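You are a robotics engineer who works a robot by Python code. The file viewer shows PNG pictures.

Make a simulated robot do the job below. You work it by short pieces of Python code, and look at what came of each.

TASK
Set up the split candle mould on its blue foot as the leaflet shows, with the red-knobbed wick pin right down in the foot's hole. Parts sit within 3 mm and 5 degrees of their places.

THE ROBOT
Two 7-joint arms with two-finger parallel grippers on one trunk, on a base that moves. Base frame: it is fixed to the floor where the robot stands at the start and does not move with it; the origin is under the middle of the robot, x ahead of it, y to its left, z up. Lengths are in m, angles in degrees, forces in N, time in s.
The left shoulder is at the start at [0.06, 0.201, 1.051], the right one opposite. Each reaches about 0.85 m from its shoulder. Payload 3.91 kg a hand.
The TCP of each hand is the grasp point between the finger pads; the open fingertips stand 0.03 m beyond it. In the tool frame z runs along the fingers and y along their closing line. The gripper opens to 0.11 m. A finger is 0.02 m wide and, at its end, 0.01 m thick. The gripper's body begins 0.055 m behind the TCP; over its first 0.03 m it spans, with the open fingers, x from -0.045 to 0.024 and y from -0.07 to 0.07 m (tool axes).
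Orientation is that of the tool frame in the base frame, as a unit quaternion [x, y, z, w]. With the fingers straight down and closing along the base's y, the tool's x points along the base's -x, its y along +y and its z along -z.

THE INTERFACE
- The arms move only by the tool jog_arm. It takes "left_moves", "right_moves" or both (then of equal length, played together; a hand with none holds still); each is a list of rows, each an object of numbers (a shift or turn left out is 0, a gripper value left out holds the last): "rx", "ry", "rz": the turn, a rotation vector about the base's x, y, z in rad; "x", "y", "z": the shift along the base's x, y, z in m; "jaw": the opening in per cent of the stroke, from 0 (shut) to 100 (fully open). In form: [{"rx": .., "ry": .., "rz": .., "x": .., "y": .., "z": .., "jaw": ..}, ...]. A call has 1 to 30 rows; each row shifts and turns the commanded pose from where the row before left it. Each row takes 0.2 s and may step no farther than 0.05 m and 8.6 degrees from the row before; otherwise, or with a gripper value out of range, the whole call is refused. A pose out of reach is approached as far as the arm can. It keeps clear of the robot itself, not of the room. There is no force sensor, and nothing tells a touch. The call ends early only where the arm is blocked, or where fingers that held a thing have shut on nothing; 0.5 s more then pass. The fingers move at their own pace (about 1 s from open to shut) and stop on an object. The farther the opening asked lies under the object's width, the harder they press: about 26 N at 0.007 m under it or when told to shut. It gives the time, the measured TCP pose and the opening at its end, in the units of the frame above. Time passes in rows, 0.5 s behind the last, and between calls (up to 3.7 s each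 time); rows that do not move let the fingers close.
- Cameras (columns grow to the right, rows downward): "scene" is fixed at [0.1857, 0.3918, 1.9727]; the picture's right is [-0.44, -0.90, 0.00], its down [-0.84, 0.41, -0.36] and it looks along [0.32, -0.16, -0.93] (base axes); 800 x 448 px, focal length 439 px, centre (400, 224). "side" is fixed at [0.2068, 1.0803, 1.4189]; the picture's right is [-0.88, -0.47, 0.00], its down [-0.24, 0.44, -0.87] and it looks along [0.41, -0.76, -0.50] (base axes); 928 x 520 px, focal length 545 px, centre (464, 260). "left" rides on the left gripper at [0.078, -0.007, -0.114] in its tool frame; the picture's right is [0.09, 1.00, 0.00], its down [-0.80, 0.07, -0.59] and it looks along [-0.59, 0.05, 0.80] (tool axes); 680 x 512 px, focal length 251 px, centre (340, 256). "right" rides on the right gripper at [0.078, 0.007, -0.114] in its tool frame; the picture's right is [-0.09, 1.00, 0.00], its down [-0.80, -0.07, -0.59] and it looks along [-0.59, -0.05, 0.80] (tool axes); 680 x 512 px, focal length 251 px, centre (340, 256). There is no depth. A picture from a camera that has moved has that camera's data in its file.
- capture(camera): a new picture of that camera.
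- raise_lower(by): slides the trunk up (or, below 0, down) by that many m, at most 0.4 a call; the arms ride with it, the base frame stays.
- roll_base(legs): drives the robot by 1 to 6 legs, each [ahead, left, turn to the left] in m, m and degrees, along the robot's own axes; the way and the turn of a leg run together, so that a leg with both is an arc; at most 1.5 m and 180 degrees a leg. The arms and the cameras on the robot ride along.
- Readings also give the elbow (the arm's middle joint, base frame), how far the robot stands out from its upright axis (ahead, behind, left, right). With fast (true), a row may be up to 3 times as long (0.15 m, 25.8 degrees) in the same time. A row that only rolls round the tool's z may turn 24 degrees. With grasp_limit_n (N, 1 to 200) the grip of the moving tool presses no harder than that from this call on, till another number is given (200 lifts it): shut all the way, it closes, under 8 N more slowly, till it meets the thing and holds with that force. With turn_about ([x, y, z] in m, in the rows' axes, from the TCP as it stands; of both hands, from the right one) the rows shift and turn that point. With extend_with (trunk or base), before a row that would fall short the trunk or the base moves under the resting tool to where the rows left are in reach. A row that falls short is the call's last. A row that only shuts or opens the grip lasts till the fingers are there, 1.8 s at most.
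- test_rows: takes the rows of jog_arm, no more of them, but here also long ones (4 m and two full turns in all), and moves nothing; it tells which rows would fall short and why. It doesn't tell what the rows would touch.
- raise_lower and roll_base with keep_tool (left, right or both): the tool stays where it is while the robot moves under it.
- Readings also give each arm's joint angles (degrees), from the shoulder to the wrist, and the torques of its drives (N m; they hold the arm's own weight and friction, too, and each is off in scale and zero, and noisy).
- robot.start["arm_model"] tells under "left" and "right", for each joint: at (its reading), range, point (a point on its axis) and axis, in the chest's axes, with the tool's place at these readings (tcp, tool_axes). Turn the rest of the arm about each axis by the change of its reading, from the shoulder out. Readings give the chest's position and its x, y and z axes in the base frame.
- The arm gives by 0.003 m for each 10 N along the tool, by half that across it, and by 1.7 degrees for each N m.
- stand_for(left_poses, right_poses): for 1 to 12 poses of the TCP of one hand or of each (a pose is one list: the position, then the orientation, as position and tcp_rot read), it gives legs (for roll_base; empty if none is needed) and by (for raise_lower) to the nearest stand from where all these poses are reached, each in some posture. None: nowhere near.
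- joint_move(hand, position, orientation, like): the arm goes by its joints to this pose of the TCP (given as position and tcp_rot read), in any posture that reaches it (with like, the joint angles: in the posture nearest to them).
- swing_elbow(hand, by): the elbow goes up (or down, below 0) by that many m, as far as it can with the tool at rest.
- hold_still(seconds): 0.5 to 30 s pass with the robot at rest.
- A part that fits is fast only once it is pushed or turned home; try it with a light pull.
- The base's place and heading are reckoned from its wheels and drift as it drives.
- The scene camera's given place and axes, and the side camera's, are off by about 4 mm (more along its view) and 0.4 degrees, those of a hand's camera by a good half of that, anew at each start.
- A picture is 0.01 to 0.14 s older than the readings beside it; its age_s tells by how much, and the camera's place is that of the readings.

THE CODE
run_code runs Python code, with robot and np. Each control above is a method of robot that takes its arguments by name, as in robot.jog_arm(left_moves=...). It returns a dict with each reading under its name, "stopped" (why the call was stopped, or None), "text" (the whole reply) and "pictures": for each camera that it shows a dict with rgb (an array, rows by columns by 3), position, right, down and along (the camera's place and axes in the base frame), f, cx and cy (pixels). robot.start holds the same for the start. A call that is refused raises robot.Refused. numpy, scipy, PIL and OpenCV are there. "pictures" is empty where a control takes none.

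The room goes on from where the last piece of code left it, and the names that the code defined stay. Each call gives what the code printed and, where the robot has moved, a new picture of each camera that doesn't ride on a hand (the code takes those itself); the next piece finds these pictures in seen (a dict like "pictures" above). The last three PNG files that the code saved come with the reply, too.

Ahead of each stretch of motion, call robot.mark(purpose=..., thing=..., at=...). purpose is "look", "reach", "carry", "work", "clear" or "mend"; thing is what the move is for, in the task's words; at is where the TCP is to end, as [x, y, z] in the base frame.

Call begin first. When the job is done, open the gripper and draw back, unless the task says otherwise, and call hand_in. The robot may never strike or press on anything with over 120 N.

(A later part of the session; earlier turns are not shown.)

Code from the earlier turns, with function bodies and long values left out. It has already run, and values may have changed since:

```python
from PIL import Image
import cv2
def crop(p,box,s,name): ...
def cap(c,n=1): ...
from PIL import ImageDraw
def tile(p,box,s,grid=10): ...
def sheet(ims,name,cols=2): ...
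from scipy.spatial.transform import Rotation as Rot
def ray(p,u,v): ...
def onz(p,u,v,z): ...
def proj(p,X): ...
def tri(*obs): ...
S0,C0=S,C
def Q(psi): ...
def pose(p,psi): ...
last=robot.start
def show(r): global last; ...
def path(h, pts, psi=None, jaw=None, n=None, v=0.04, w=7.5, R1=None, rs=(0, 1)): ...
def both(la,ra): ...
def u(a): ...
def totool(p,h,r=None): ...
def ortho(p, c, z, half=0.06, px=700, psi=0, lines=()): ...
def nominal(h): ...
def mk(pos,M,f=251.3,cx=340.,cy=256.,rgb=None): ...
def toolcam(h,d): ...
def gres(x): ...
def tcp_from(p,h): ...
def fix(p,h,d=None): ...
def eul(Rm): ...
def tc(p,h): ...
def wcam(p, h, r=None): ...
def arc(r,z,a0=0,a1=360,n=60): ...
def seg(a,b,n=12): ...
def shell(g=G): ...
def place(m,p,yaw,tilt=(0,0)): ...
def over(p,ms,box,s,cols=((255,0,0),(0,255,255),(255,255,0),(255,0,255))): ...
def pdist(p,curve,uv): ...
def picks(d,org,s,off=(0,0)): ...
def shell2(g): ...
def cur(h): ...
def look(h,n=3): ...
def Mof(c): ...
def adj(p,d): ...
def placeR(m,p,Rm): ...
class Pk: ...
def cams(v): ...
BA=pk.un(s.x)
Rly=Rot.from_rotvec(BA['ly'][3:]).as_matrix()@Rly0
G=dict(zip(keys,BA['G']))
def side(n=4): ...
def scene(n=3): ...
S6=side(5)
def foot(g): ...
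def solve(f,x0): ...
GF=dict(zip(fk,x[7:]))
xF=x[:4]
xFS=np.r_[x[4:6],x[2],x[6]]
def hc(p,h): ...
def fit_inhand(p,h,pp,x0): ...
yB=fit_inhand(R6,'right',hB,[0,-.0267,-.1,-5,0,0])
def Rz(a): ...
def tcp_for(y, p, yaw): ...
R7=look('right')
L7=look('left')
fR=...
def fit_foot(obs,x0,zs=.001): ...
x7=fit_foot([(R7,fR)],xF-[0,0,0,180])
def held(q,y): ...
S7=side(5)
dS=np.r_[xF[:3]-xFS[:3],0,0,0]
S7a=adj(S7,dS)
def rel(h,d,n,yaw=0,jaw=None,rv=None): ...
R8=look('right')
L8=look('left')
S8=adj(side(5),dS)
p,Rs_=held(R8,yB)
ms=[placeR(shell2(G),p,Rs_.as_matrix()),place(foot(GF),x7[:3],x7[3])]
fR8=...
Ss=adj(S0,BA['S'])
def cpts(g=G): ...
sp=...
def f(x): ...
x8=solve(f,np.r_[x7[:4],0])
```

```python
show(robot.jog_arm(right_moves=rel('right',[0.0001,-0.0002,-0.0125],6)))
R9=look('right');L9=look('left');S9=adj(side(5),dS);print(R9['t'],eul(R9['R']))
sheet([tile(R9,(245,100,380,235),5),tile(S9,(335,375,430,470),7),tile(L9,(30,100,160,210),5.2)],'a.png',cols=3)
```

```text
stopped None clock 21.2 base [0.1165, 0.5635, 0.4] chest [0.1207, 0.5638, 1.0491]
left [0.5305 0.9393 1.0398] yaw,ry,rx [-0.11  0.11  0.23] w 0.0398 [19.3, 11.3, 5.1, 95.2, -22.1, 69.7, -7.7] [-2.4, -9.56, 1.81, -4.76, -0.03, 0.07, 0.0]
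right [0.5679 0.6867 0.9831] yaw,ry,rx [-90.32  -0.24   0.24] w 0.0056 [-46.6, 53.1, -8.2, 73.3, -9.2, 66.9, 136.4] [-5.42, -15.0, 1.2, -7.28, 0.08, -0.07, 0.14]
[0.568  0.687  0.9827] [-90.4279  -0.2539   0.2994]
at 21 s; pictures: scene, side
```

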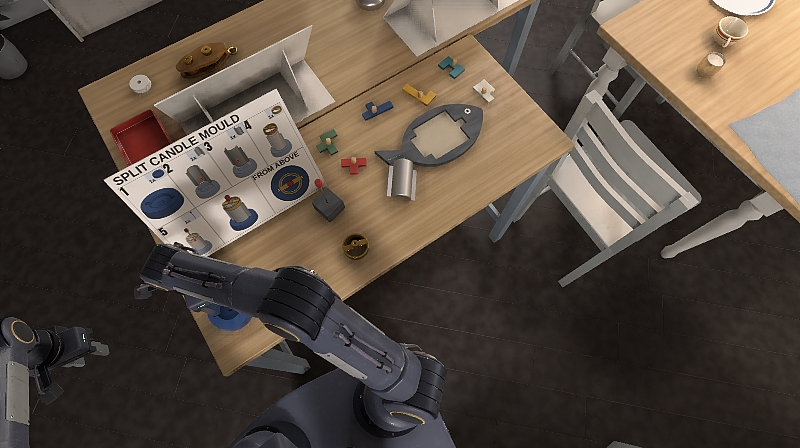

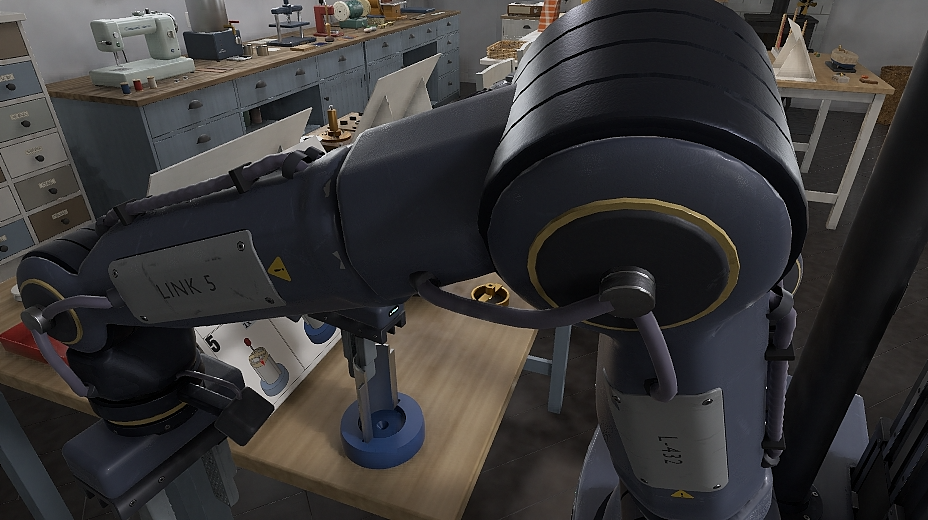

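View /workdir/runs/start0/a.png

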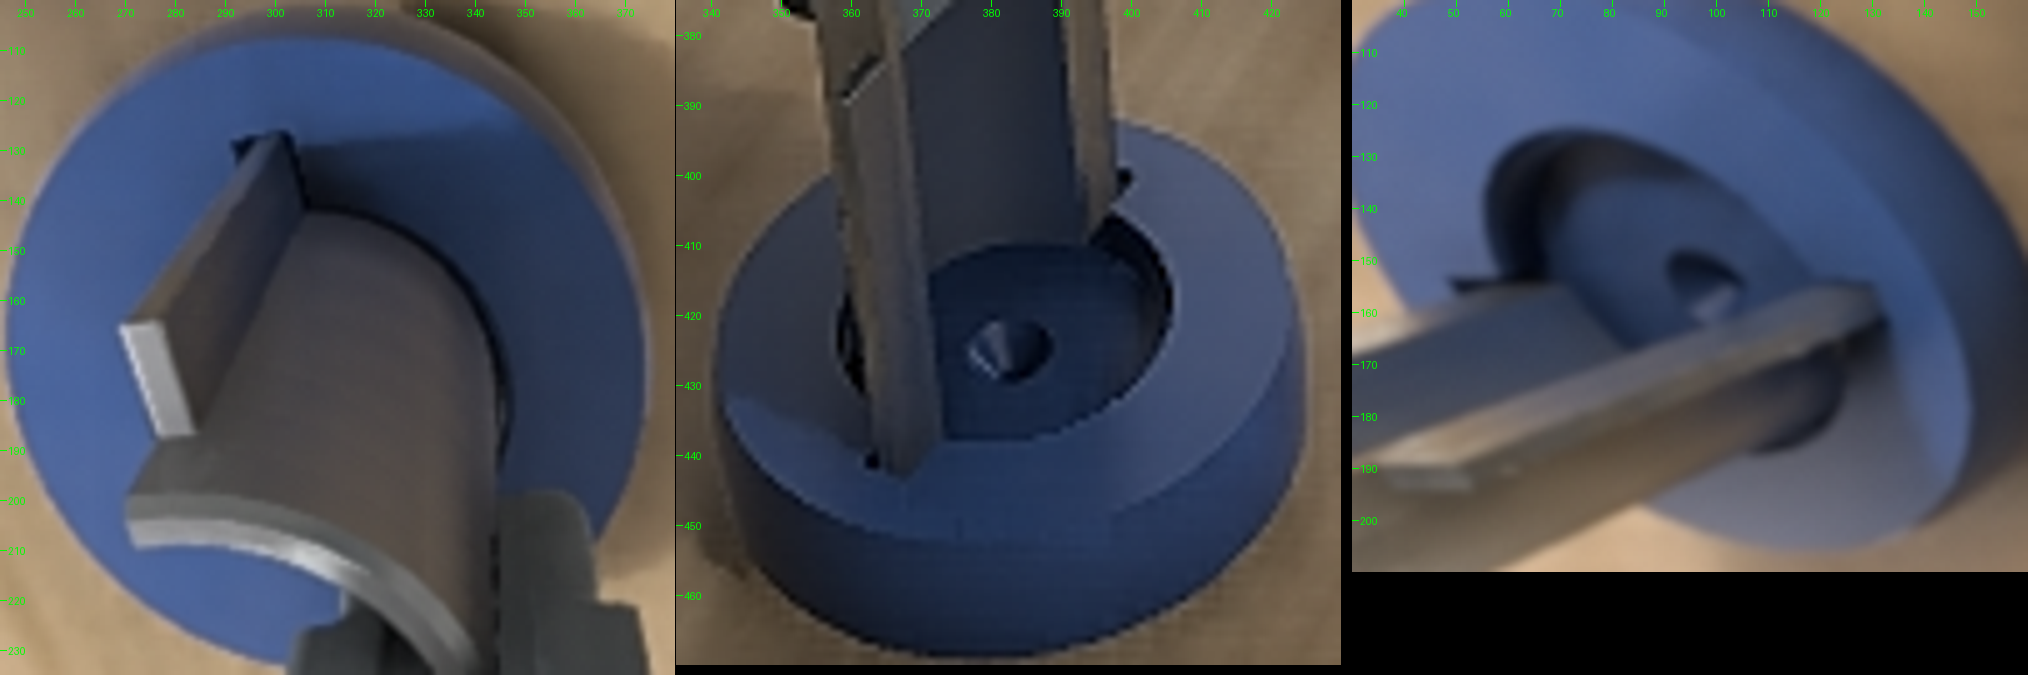

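```python
show(robot.jog_arm(right_moves=[dict(x=.001,y=.0001,z=-.001),dict(x=.0007,z=-.0015),dict(z=-.0015)]))
R10=look('right');L10=look('left');S10=adj(side(5),dS);print(R10['t'],eul(R10['R']))
sheet([tile(R10,(245,100,380,235),4),tile(S10,(335,375,430,470),5.6),tile(L10,(30,100,160,210),4.1)],'a.png',cols=3)
```

```text
stopped None clock 22.1 base [0.1165, 0.5635, 0.4] chest [0.1206, 0.5638, 1.0492]
left [0.5303 0.9393 1.0399] yaw,ry,rx [-0.11  0.11  0.23] w 0.0398 [19.3, 11.3, 5.1, 95.2, -22.1, 69.7, -7.7] [-2.44, -9.11, 1.87, -4.78, -0.05, 0.04, 0.0]
right [0.5694 0.6871 0.9785] yaw,ry,rx [-90.32  -0.08   0.24] w 0.0056 [-46.4, 53.8, -8.2, 72.8, -9.1, 67.0, 136.2] [-4.25, -13.85, 0.98, -7.03, 0.01, -0.11, -0.01]
[0.5694 0.6869 0.9789] [-90.4267  -0.0666   0.1764]
at 22 s; pictures: scene, side, a.png
```

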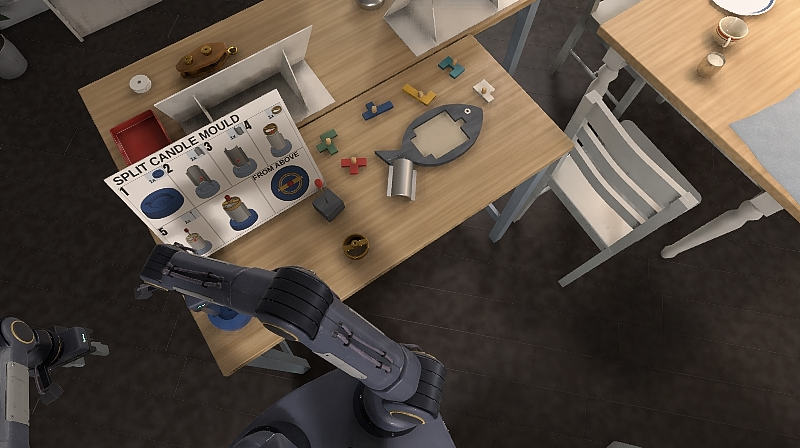

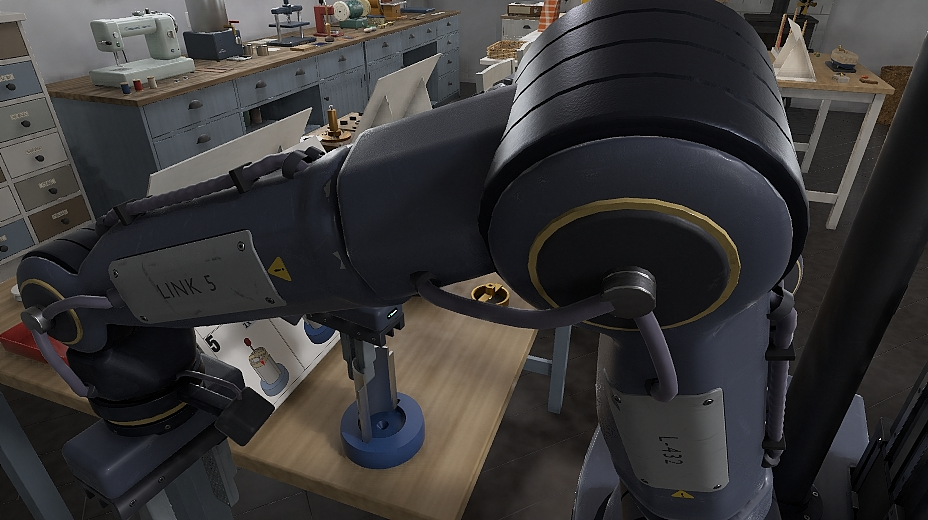

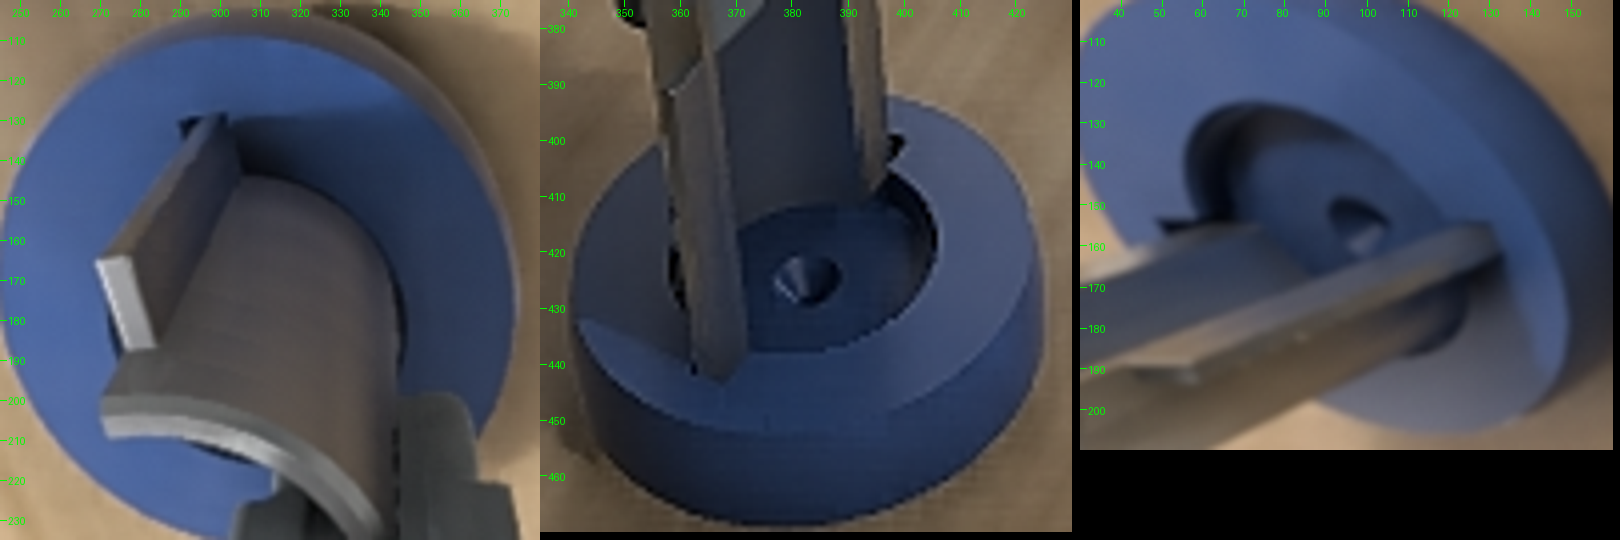

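```python
show(robot.jog_arm(right_moves=[dict(z=-.0008),dict(z=-.0008)]))
R11=look('right');S11=adj(side(5),dS);print(R11['t'],eul(R11['R']))
def shift(a,b,box,mode=cv2.MOTION_TRANSLATION):
    A=a['rgb'][box[1]:box[3],box[0]:box[2]].astype(np.float32).mean(2);B=b['rgb'][box[1]:box[3],box[0]:box[2]].astype(np.float32).mean(2)
    W=np.eye(2,3,dtype=np.float32);cc,W=cv2.findTransformECC(A,B,W,mode,(3,100,1e-6),None,3);return W[:,2],round(cc,3)
print('shell in side',shift(S9,S10,(354,378,368,398)),shift(S10,S11,(354,378,368,398)))
print('foot in right',shift(R9,R10,(335,105,380,160)),shift(R10,R11,(335,105,380,160)))
print('foot in side',shift(S6,S11,(385,440,430,475)))
```

```text
stopped None clock 22.7 base [0.1165, 0.5635, 0.4] chest [0.1203, 0.5637, 1.0492]
left [0.5303 0.9392 1.0398] yaw,ry,rx [-0.11  0.11  0.23] w 0.0398 [19.3, 11.3, 5.1, 95.2, -22.1, 69.7, -7.7] [-2.43, -9.09, 1.93, -5.0, -0.05, 0.03, -0.01]
right [0.5695 0.687  0.9785] yaw,ry,rx [-90.32  -0.08   0.24] w 0.0056 [-46.4, 53.8, -8.2, 72.8, -9.1, 66.9, 136.2] [-3.41, -12.08, 0.53, -4.8, -0.19, -0.12, -0.01]
[0.5695 0.6868 0.9788] [-90.4267  -0.0664   0.2011]
shell in side (array([-0.7834,  1.8586], dtype=float32), 0.907) (array([-0.1538,  0.5674], dtype=float32), 0.9)
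foot in right (array([-0.7846,  1.4787], dtype=float32), 0.971) (array([-0.2662, -0.0314], dtype=float32), 0.992)
foot in side (array([ 0.1759, -0.3012], dtype=float32), 0.901)
at 23 s; pictures: scene, side
```

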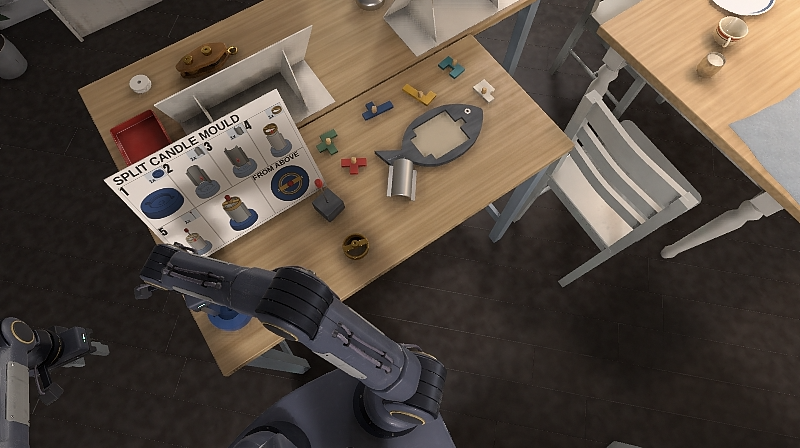

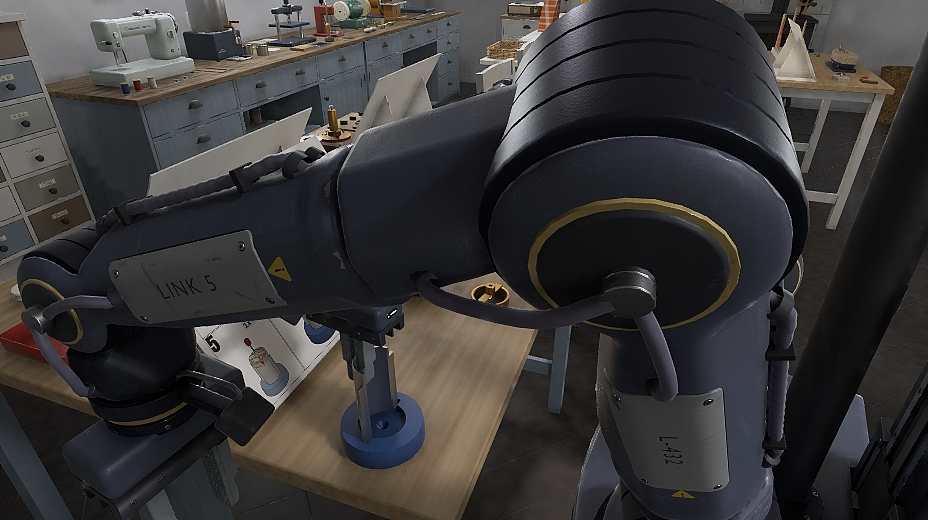

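```python
robot.mark(purpose='clear',thing='first mould half',at=[0.5695,0.687,1.035])
rows=[dict(jaw=45)]+rel('right',[0,0,.058],8)
show(robot.jog_arm(right_moves=rows))
R12=look('right');S12=adj(side(3),dS);L12=look('left')
sheet([tile(R12,(245,90,400,245),4),tile(S12,(320,345,445,470),5)],'a.png')
# fallen shell in the present frame
dyaw=0.4;pF=np.array([.5435,.6878,.861])
def old2new(X): return pF+Rz(dyaw).apply(np.array(X)-xFS[:3])
pA=old2new(BA['ly'][:3]);RA=Rz(dyaw).as_matrix()@Rly
Tg=np.array([[0,0,-1],[1,0,0],[0,-1,0]]).T  # tool axes in shell frame
Rg=Rot.from_matrix(RA@Tg); tg=pA+RA@[0,.03,.065]
hov=tg+RA[:,1]*.04
print(tg,hov,eul(Rg.as_matrix()))
pr=cur('right')[0]
rows=path('right',[pr+[0,-.01,.035],[.55,.45,1.08],[.57,.22,1.04],hov+RA[:,1]*.05,hov],R1=Rg,jaw=90,v=.045)
print(len(rows),robot.test_rows(right_moves=rows)['text'])
X=pr+np.cumsum([[r['x'],r['y'],r['z']] for r in rows],0);print(X)
```

```text
stopped None clock 25.5 base [0.1165, 0.5635, 0.4] chest [0.1206, 0.5637, 1.0491]
left [0.5301 0.939  1.0397] yaw,ry,rx [-0.11  0.11  0.23] w 0.0398 [19.3, 11.3, 5.1, 95.3, -22.1, 69.7, -7.7] [-2.44, -9.53, 1.88, -4.79, -0.05, 0.06, 0.0]
right [0.5696 0.6868 1.0349] yaw,ry,rx [-90.49  -0.33   0.32] w 0.0498 [-47.7, 50.5, -8.4, 67.9, -8.6, 75.0, 135.7] [-4.84, -14.52, 1.07, -7.76, 0.06, 0.05, 0.03]
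[0.6843 0.1374 0.9006] [0.679  0.1307 0.9396] [-28.9614  -7.6465   9.7489]
20 every row is in reach
[[0.5693 0.6856 1.0392]
 [0.5689 0.6774 1.0494]
 [0.5675 0.6583 1.0601]
 [0.5651 0.6286 1.0683]
 [0.5619 0.5895 1.0734]
 [0.5583 0.5456 1.0757]
 [0.5559 0.5016 1.0759]
 [0.5549 0.4576 1.0743]
 [0.5555 0.4137 1.0708]
 [0.5574 0.37   1.0655]
 [0.5608 0.3266 1.0585]
 [0.5671 0.2838 1.0501]
 [0.5782 0.2424 1.0402]
 [0.5957 0.2038 1.0283]
 [0.6213 0.171  1.0142]
 [0.6477 0.1471 0.9969]
 [0.6658 0.1336 0.9762]
 [0.6751 0.1295 0.9567]
 [0.6783 0.13   0.9439]
 [0.679  0.1307 0.9396]]
at 26 s; pictures: scene, side, a.png
```

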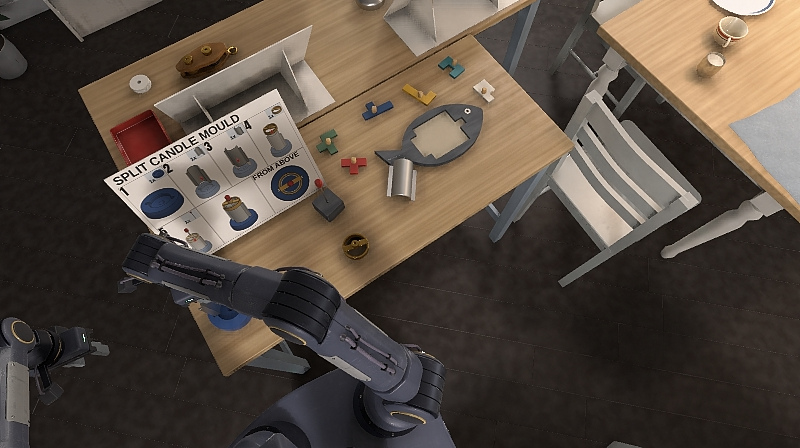

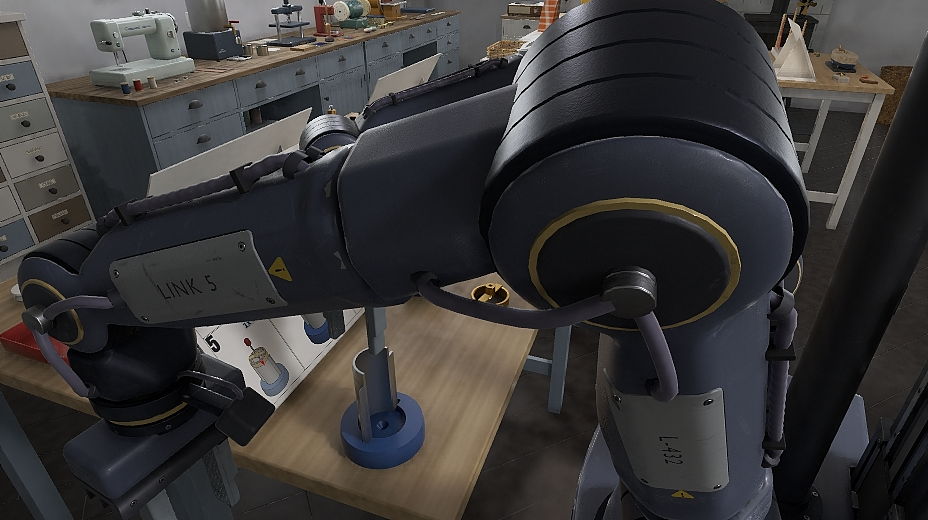

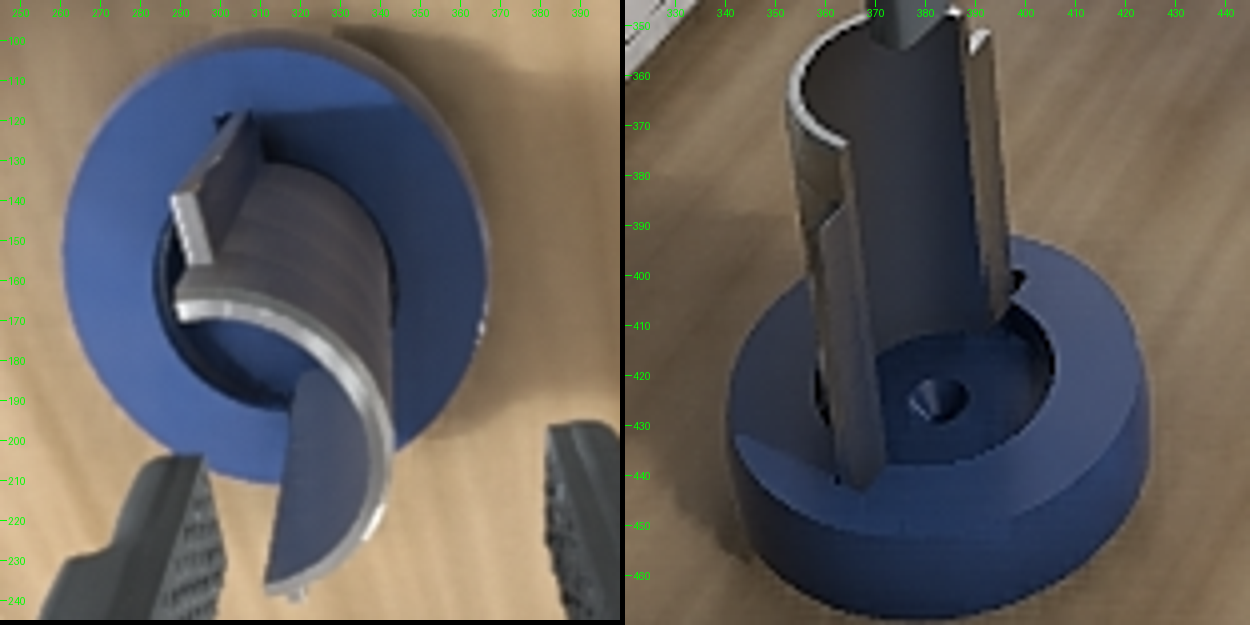

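```python
robot.mark(purpose='mend',thing='fallen second mould half',at=tg.tolist())
rows=path('right',[pr+[0,0,.045],[.55,.45,1.085],[.56,.22,1.045],hov+RA[:,1]*.05,hov],R1=Rg,jaw=84,v=.045)
show(robot.jog_arm(right_moves=rows))
R13=look('right');print(R13['t'],eul(R13['R']))
Image.fromarray(R13['rgb']).save('a.png')
sheet([tile(R13,(245,85,445,265),6)],'b.png',cols=1)
over(R13,[placeR(shell2(G),pA,RA)],(245,85,445,265),4).save('c.png')
```

```text
stopped None clock 30.8 base [0.1165, 0.5635, 0.4] chest [0.1204, 0.5621, 1.0499]
left [0.5298 0.9385 1.041 ] yaw,ry,rx [-0.11  0.11  0.34] w 0.0398 [19.3, 11.2, 5.1, 95.4, -22.1, 69.7, -7.8] [-2.43, -9.49, 1.9, -4.86, -0.03, 0.05, -0.02]
right [0.6802 0.1325 0.941 ] yaw,ry,rx [-28.96  -7.64   9.79] w 0.0926 [18.9, 40.3, -11.4, 65.2, 2.0, 63.3, 1.1] [-5.29, -15.6, 1.39, -7.32, 0.45, 0.07, 0.02]
[0.68   0.1322 0.9407] [-28.9755  -7.7033   9.7708]
at 31 s; pictures: scene, side, a.png, b.png, c.png
```

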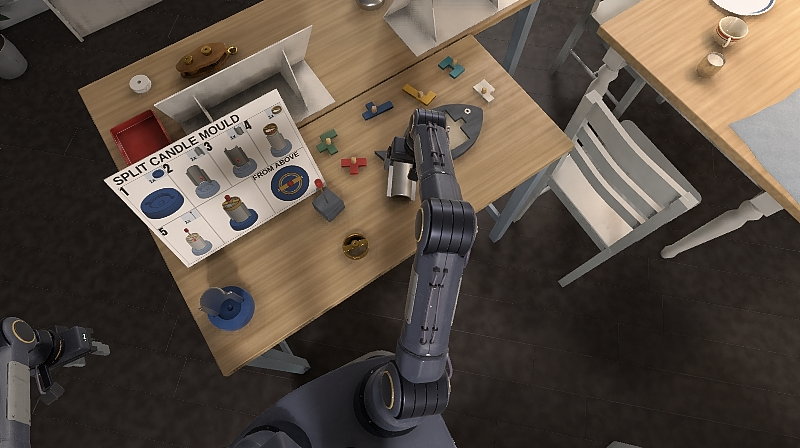

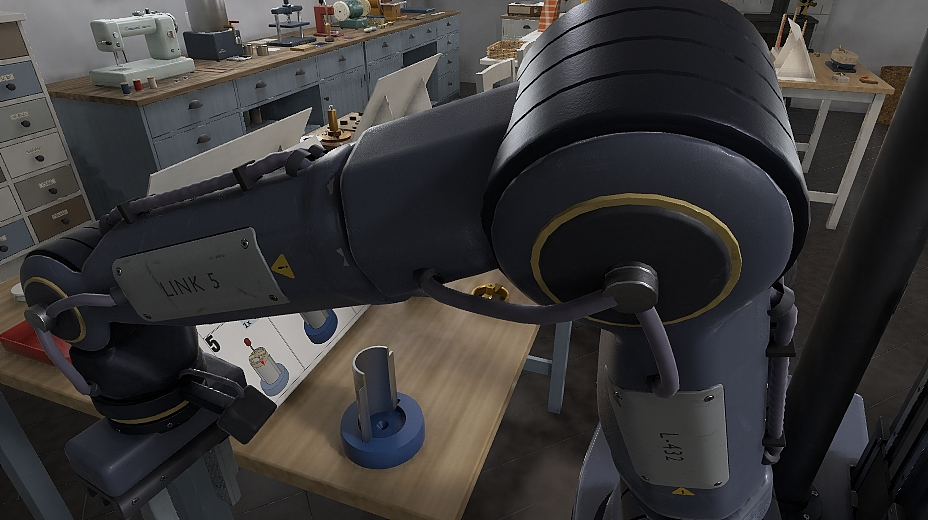

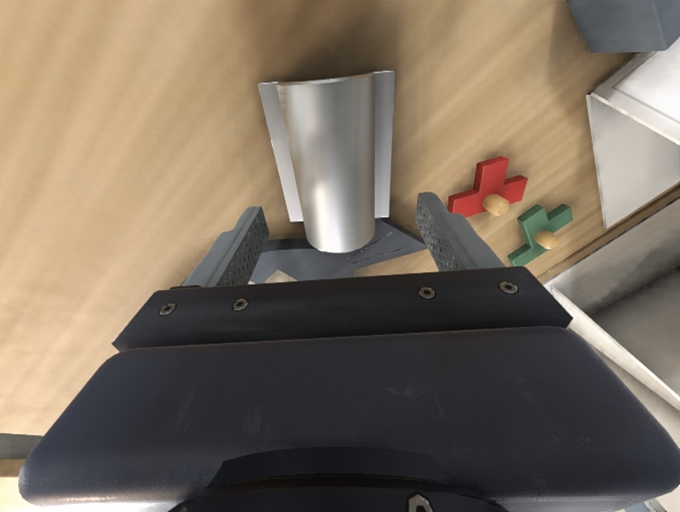

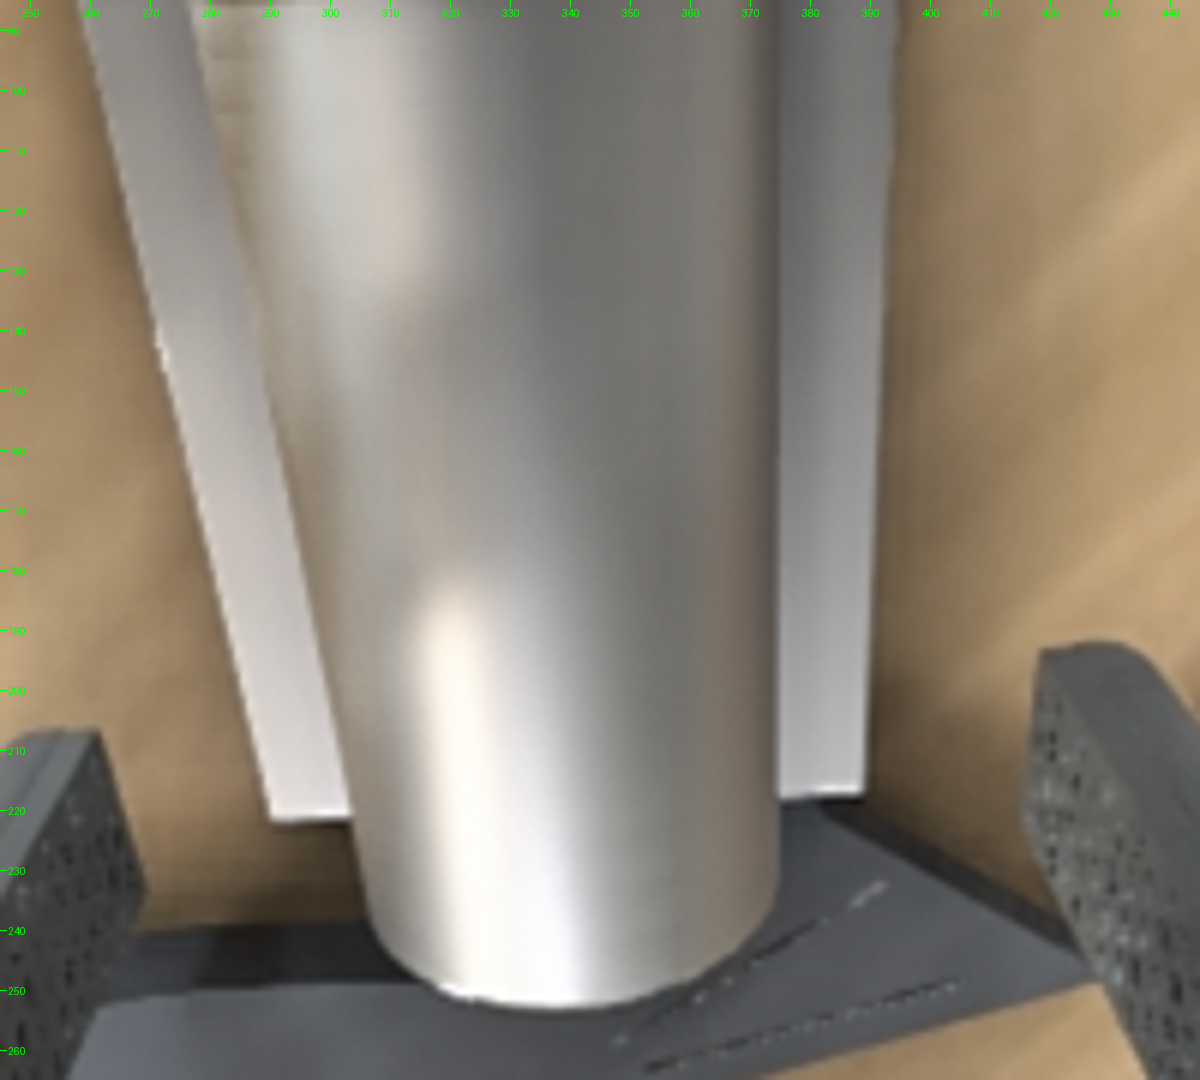

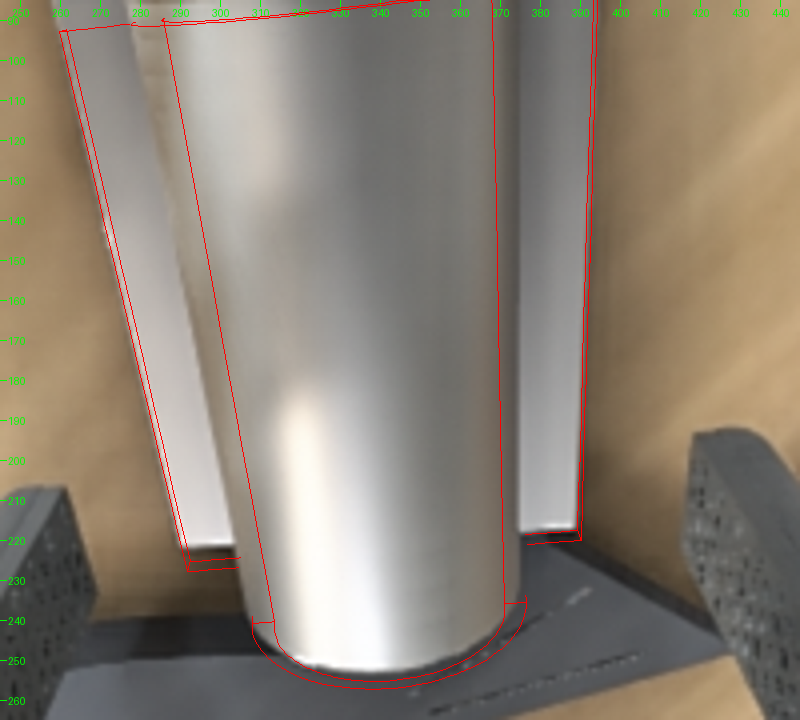

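```python
from scipy.ndimage import map_coordinates,gaussian_filter1d
def edges(p,m,sel,rad=3,minmag=3):
    # strongest colour step along the normal at points of the named curves; sel: name -> (from,to,n)
    im=p['rgb'].astype(float);out=[]
    for k,(a,b,n) in sel:
        q=proj(p,m[k]);N=len(q)
        for t in np.linspace(a,b,n)*(N-1):
            i=min(int(t),N-2);c=q[i]+(q[i+1]-q[i])*(t-i);e=q[i+1]-q[i];e/=np.linalg.norm(e);nn=np.array([-e[1],e[0]])
            s=np.arange(-rad-2,rad+2.01,.1)
            pr=np.mean([[map_coordinates(im[...,ch],((c+e*o+s[:,None]*nn)-.5).T[::-1],order=1) for ch in range(3)] for o in(-1,0,1)],0)
            g=np.linalg.norm(gaussian_filter1d(pr,6,axis=1,order=1),axis=0)[20:-20]*10;j=g.argmax()
            if 0<j<len(g)-1 and g[j]>minmag: out.append((k,tuple(c+s[20+j]*nn)))
    return out
def dots(im,pp,box,s):
    d=ImageDraw.Draw(im)
    for k,(a,b) in pp:
        x,y=(a-box[0])*s,(b-box[1])*s; d.ellipse([x-2,y-2,x+2,y+2],fill=(0,255,0))
    return im
F,t_,Hf=G['F'],G['t'],G['Hf']
cp=np.array([[-F,t_,0],[F,t_,0],[-F,t_,Hf],[F,t_,Hf]]);cu=np.array([[258,83.5],[395,70.5],[290,222.2],[389,217.7]])
def f(x): return np.r_[(proj(R13,x[:3]+cp@(Rot.from_rotvec(x[3:]).as_matrix()@RA).T)-cu).ravel()/.7,x[3:]/.015]
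x=solve(f,np.r_[pA,0,0,0])
mm=lambda x: placeR(shell2(G),x[:3],Rot.from_rotvec(x[3:6]).as_matrix()@RA)
selLy=[('fv1n',(.03,.97,10)),('fv1f',(.03,.97,10)),('ft1n',(.25,.8,3)),('ft1f',(.25,.8,3)),('fb1n',(.25,.8,3)),('fb1f',(.25,.8,3)),('toc',(.1,.9,10)),('bo',(.15,.85,8))]
pp=edges(R13,mm(x),selLy)
x=solve(lambda x: np.r_[[pdist(R13,mm(x)[k],uv)/.5 for k,uv in pp],x[3:]/.012],x)
pA2=x[:3];RA2=Rot.from_rotvec(x[3:6]).as_matrix()@RA;print(pA2,RA2, 'low corner',pA2+RA2@[-F,0,0])
box=(245,60,415,265);dots(over(R13,[mm(x)],box,5),pp,box,5).save('a.png')
```

```text
fit [ 0.6285  0.1768  0.869   0.0164 -0.0082 -0.0123] chi2 5.9 11
 sd [0.0003 0.0003 0.001  0.0122 0.0113 0.0044]
fit [ 0.6281  0.1766  0.8696  0.0429 -0.0054 -0.0039] chi2 44.5 53
 sd [0.0001 0.0001 0.0004 0.0069 0.0045 0.0019]
[0.6281 0.1766 0.8696] [[ 0.482  -0.139   0.8651]
 [ 0.8396 -0.209  -0.5014]
 [ 0.2505  0.968   0.016 ]] low corner [0.6089 0.1431 0.8596]
at 31 s; pictures: a.png
```

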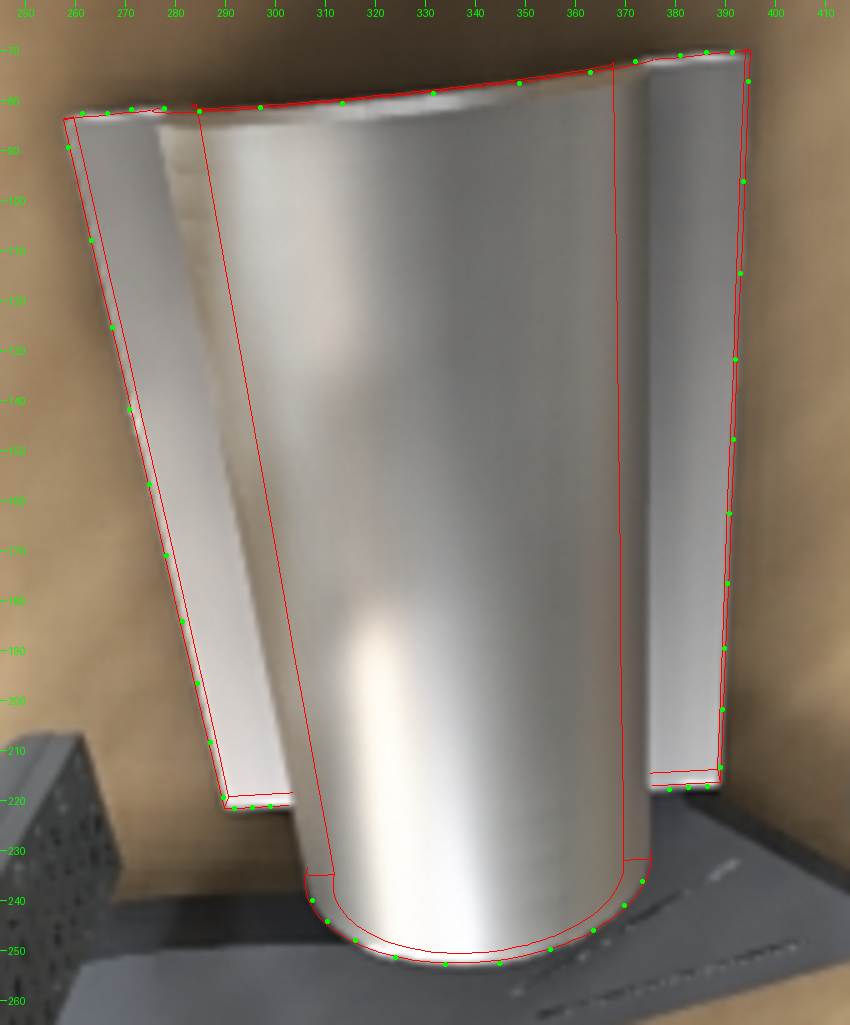

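```python
az=np.degrees(np.arctan2(RA2[1,2],RA2[0,2]))
Rg=Rz(az)*Rot.from_euler('y',-0.5,degrees=True)*Rot.from_euler('x',9.5,degrees=True)*Q(0);Mg=Rg.as_matrix()
cen=pA2+RA2@[0,.002,.065]
def tcp_at(zlow,w=.0926):
    t=cen-Mg[:,2]*.027; low=t+Mg@[0,-(w/2+.008),.03]; return t+Mg[:,2]*(zlow-low[2])/Mg[2,2]
tg=tcp_at(0.8612);print(az,Mg,tg)
robot.mark(purpose='mend',thing='fallen second mould half',at=tg.tolist())
rows=path('right',[tg-Mg[:,2]*.022,tg],R1=Rg,n=11,rs=(0,.6))
show(robot.jog_arm(right_moves=rows))
R14=look('right');print(R14['t'],eul(R14['R']))
box=(215,40,445,285);over(R14,[mm(x)],box,4).save('a.png')
```

```text
-30.094807480941824 [[-0.8652  0.4933  0.0902]
 [ 0.5014  0.8541  0.1385]
 [-0.0087  0.165  -0.9862]] [0.6816 0.1397 0.8997]
stopped None clock 33.3 base [0.1165, 0.5635, 0.4] chest [0.1204, 0.5621, 1.0499]
left [0.5298 0.9385 1.041 ] yaw,ry,rx [-0.11  0.11  0.34] w 0.0398 [19.3, 11.2, 5.1, 95.4, -22.1, 69.7, -7.8] [-2.33, -9.26, 1.91, -4.87, -0.05, 0.03, -0.02]
right [0.6827 0.1394 0.8992] yaw,ry,rx [-29.52  -5.2    8.01] w 0.0927 [18.1, 44.6, -12.5, 65.8, 0.5, 59.9, 2.8] [-6.17, -15.92, 1.14, -5.75, 0.37, 0.19, 0.2]
[0.6817 0.1392 0.8991] [-29.4999  -5.2434   8.028 ]
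at 33 s; pictures: scene, side, a.png
```

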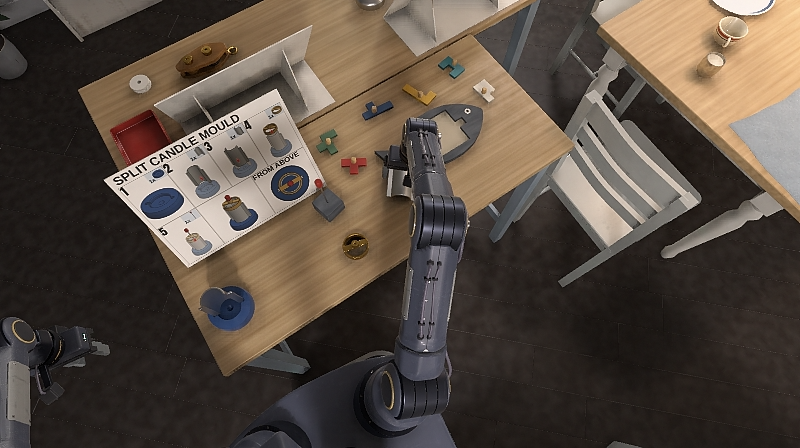

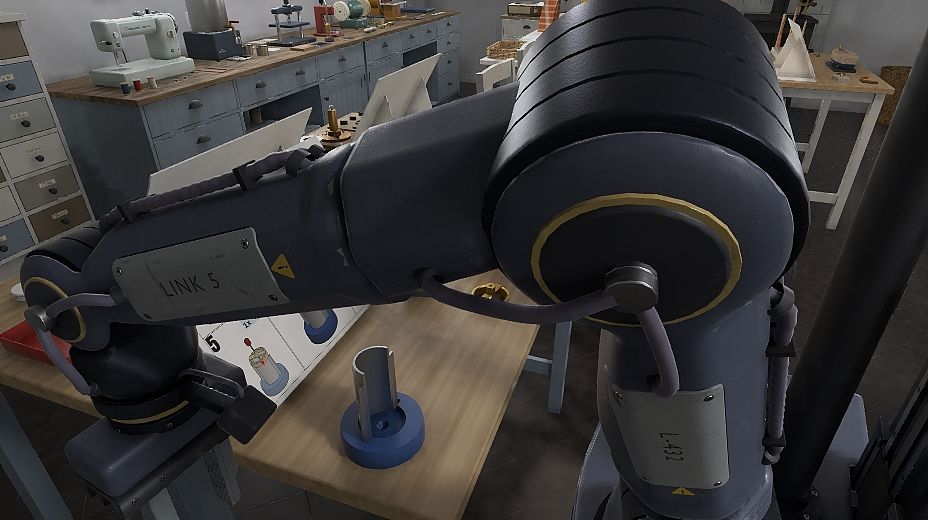

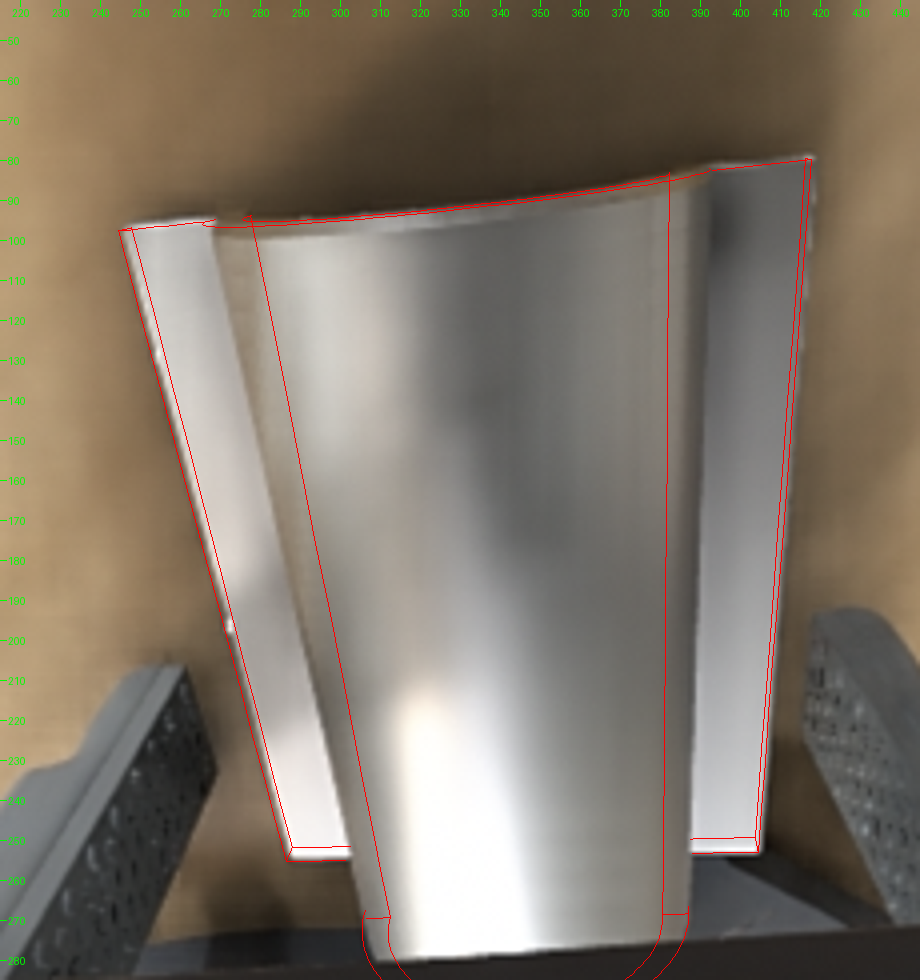

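```python
d=Mg[:,2]*.001
show(robot.jog_arm(right_moves=[dict(x=float(d[0]),y=float(d[1]),z=float(d[2]))]*2))
R15=look('right');print(R15['t'],shift(R14,R15,(270,235,310,270)),shift(R14,R15,(380,235,415,270)))
```

```text
stopped None clock 34.2 base [0.1165, 0.5635, 0.4] chest [0.1202, 0.5622, 1.0499]
left [0.5298 0.9386 1.0409] yaw,ry,rx [-0.11  0.11  0.34] w 0.0398 [19.3, 11.2, 5.1, 95.4, -22.1, 69.7, -7.8] [-2.51, -9.41, 1.85, -4.98, -0.03, 0.08, -0.01]
right [0.6828 0.1398 0.8987] yaw,ry,rx [-29.44  -4.97   7.6 ] w 0.0926 [17.7, 44.8, -12.8, 65.8, 0.1, 59.9, 3.1] [-5.78, -14.1, 1.21, -5.6, 0.47, -0.05, 0.12]
[0.6818 0.1391 0.8987] (array([-0.2723,  0.4053], dtype=float32), 0.996) (array([-0.0199,  1.0417], dtype=float32), 1.0)
at 34 s; pictures: scene, side
```

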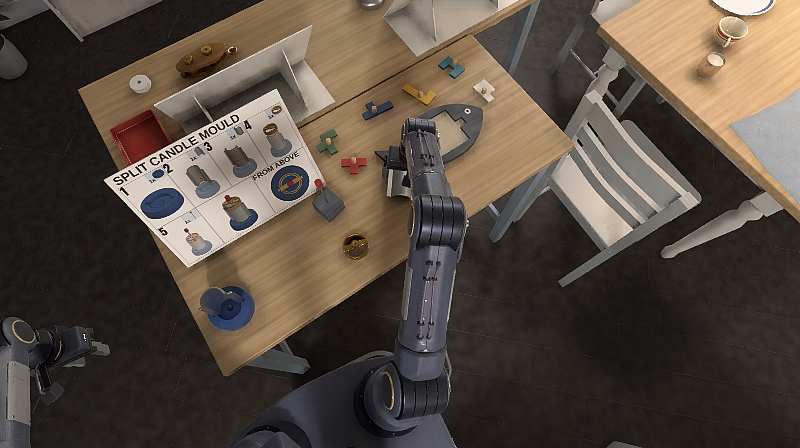

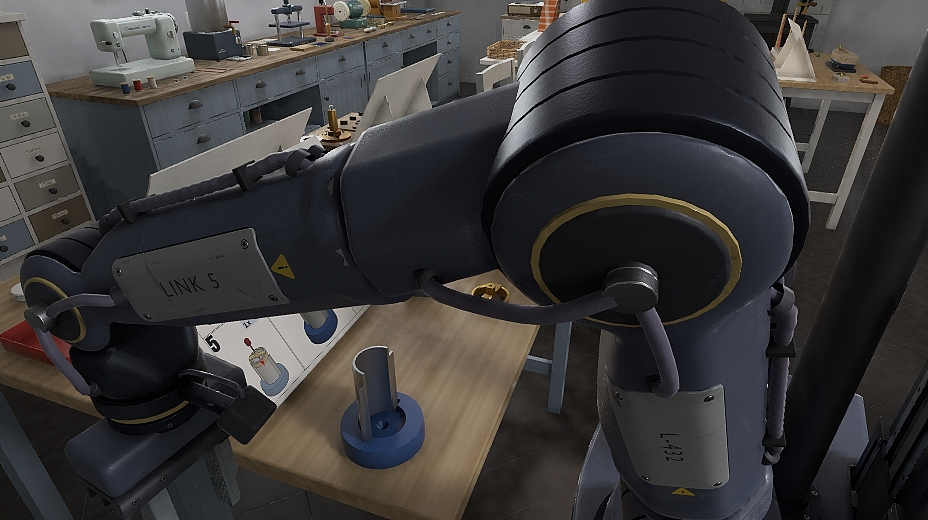

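```python
show(robot.jog_arm(right_moves=[dict(jaw=62)]))
R16=look('right')
if .075<last['right_width']<.082:
    show(robot.jog_arm(right_moves=rel('right',[0,0,.025],5)))
R17=look('right')
box=(215,40,445,285);sheet([tile(R16,box,3.5),tile(R17,box,3.5)],'a.png')
```

```text
stopped None clock 34.9 base [0.1165, 0.5635, 0.4] chest [0.1202, 0.562, 1.0498]
left [0.5298 0.9384 1.041 ] yaw,ry,rx [-0.11  0.11  0.34] w 0.0398 [19.3, 11.2, 5.1, 95.3, -22.1, 69.7, -7.8] [-2.43, -9.5, 1.84, -4.83, -0.05, 0.09, 0.0]
right [0.6826 0.1381 0.8981] yaw,ry,rx [-29.19  -4.9    7.86] w 0.0793 [17.9, 44.9, -12.7, 65.7, 0.3, 60.0, 2.9] [-5.67, -14.69, 1.66, -6.42, 0.77, -0.02, 0.05]
stopped None clock 36.2 base [0.1165, 0.5635, 0.4] chest [0.1204, 0.562, 1.0498]
left [0.5297 0.9385 1.0411] yaw,ry,rx [-0.11  0.11  0.34] w 0.0398 [19.3, 11.2, 5.1, 95.4, -22.1, 69.7, -7.8] [-2.4, -9.23, 1.87, -4.83, -0.03, 0.04, -0.01]
right [0.6814 0.1389 0.9215] yaw,ry,rx [-29.42  -5.17   7.9 ] w 0.079 [17.0, 42.4, -12.7, 65.6, 0.1, 62.5, 3.4] [-6.21, -16.5, 1.17, -7.52, 0.36, 0.09, 0.11]
at 36 s; pictures: scene, side, a.png
```

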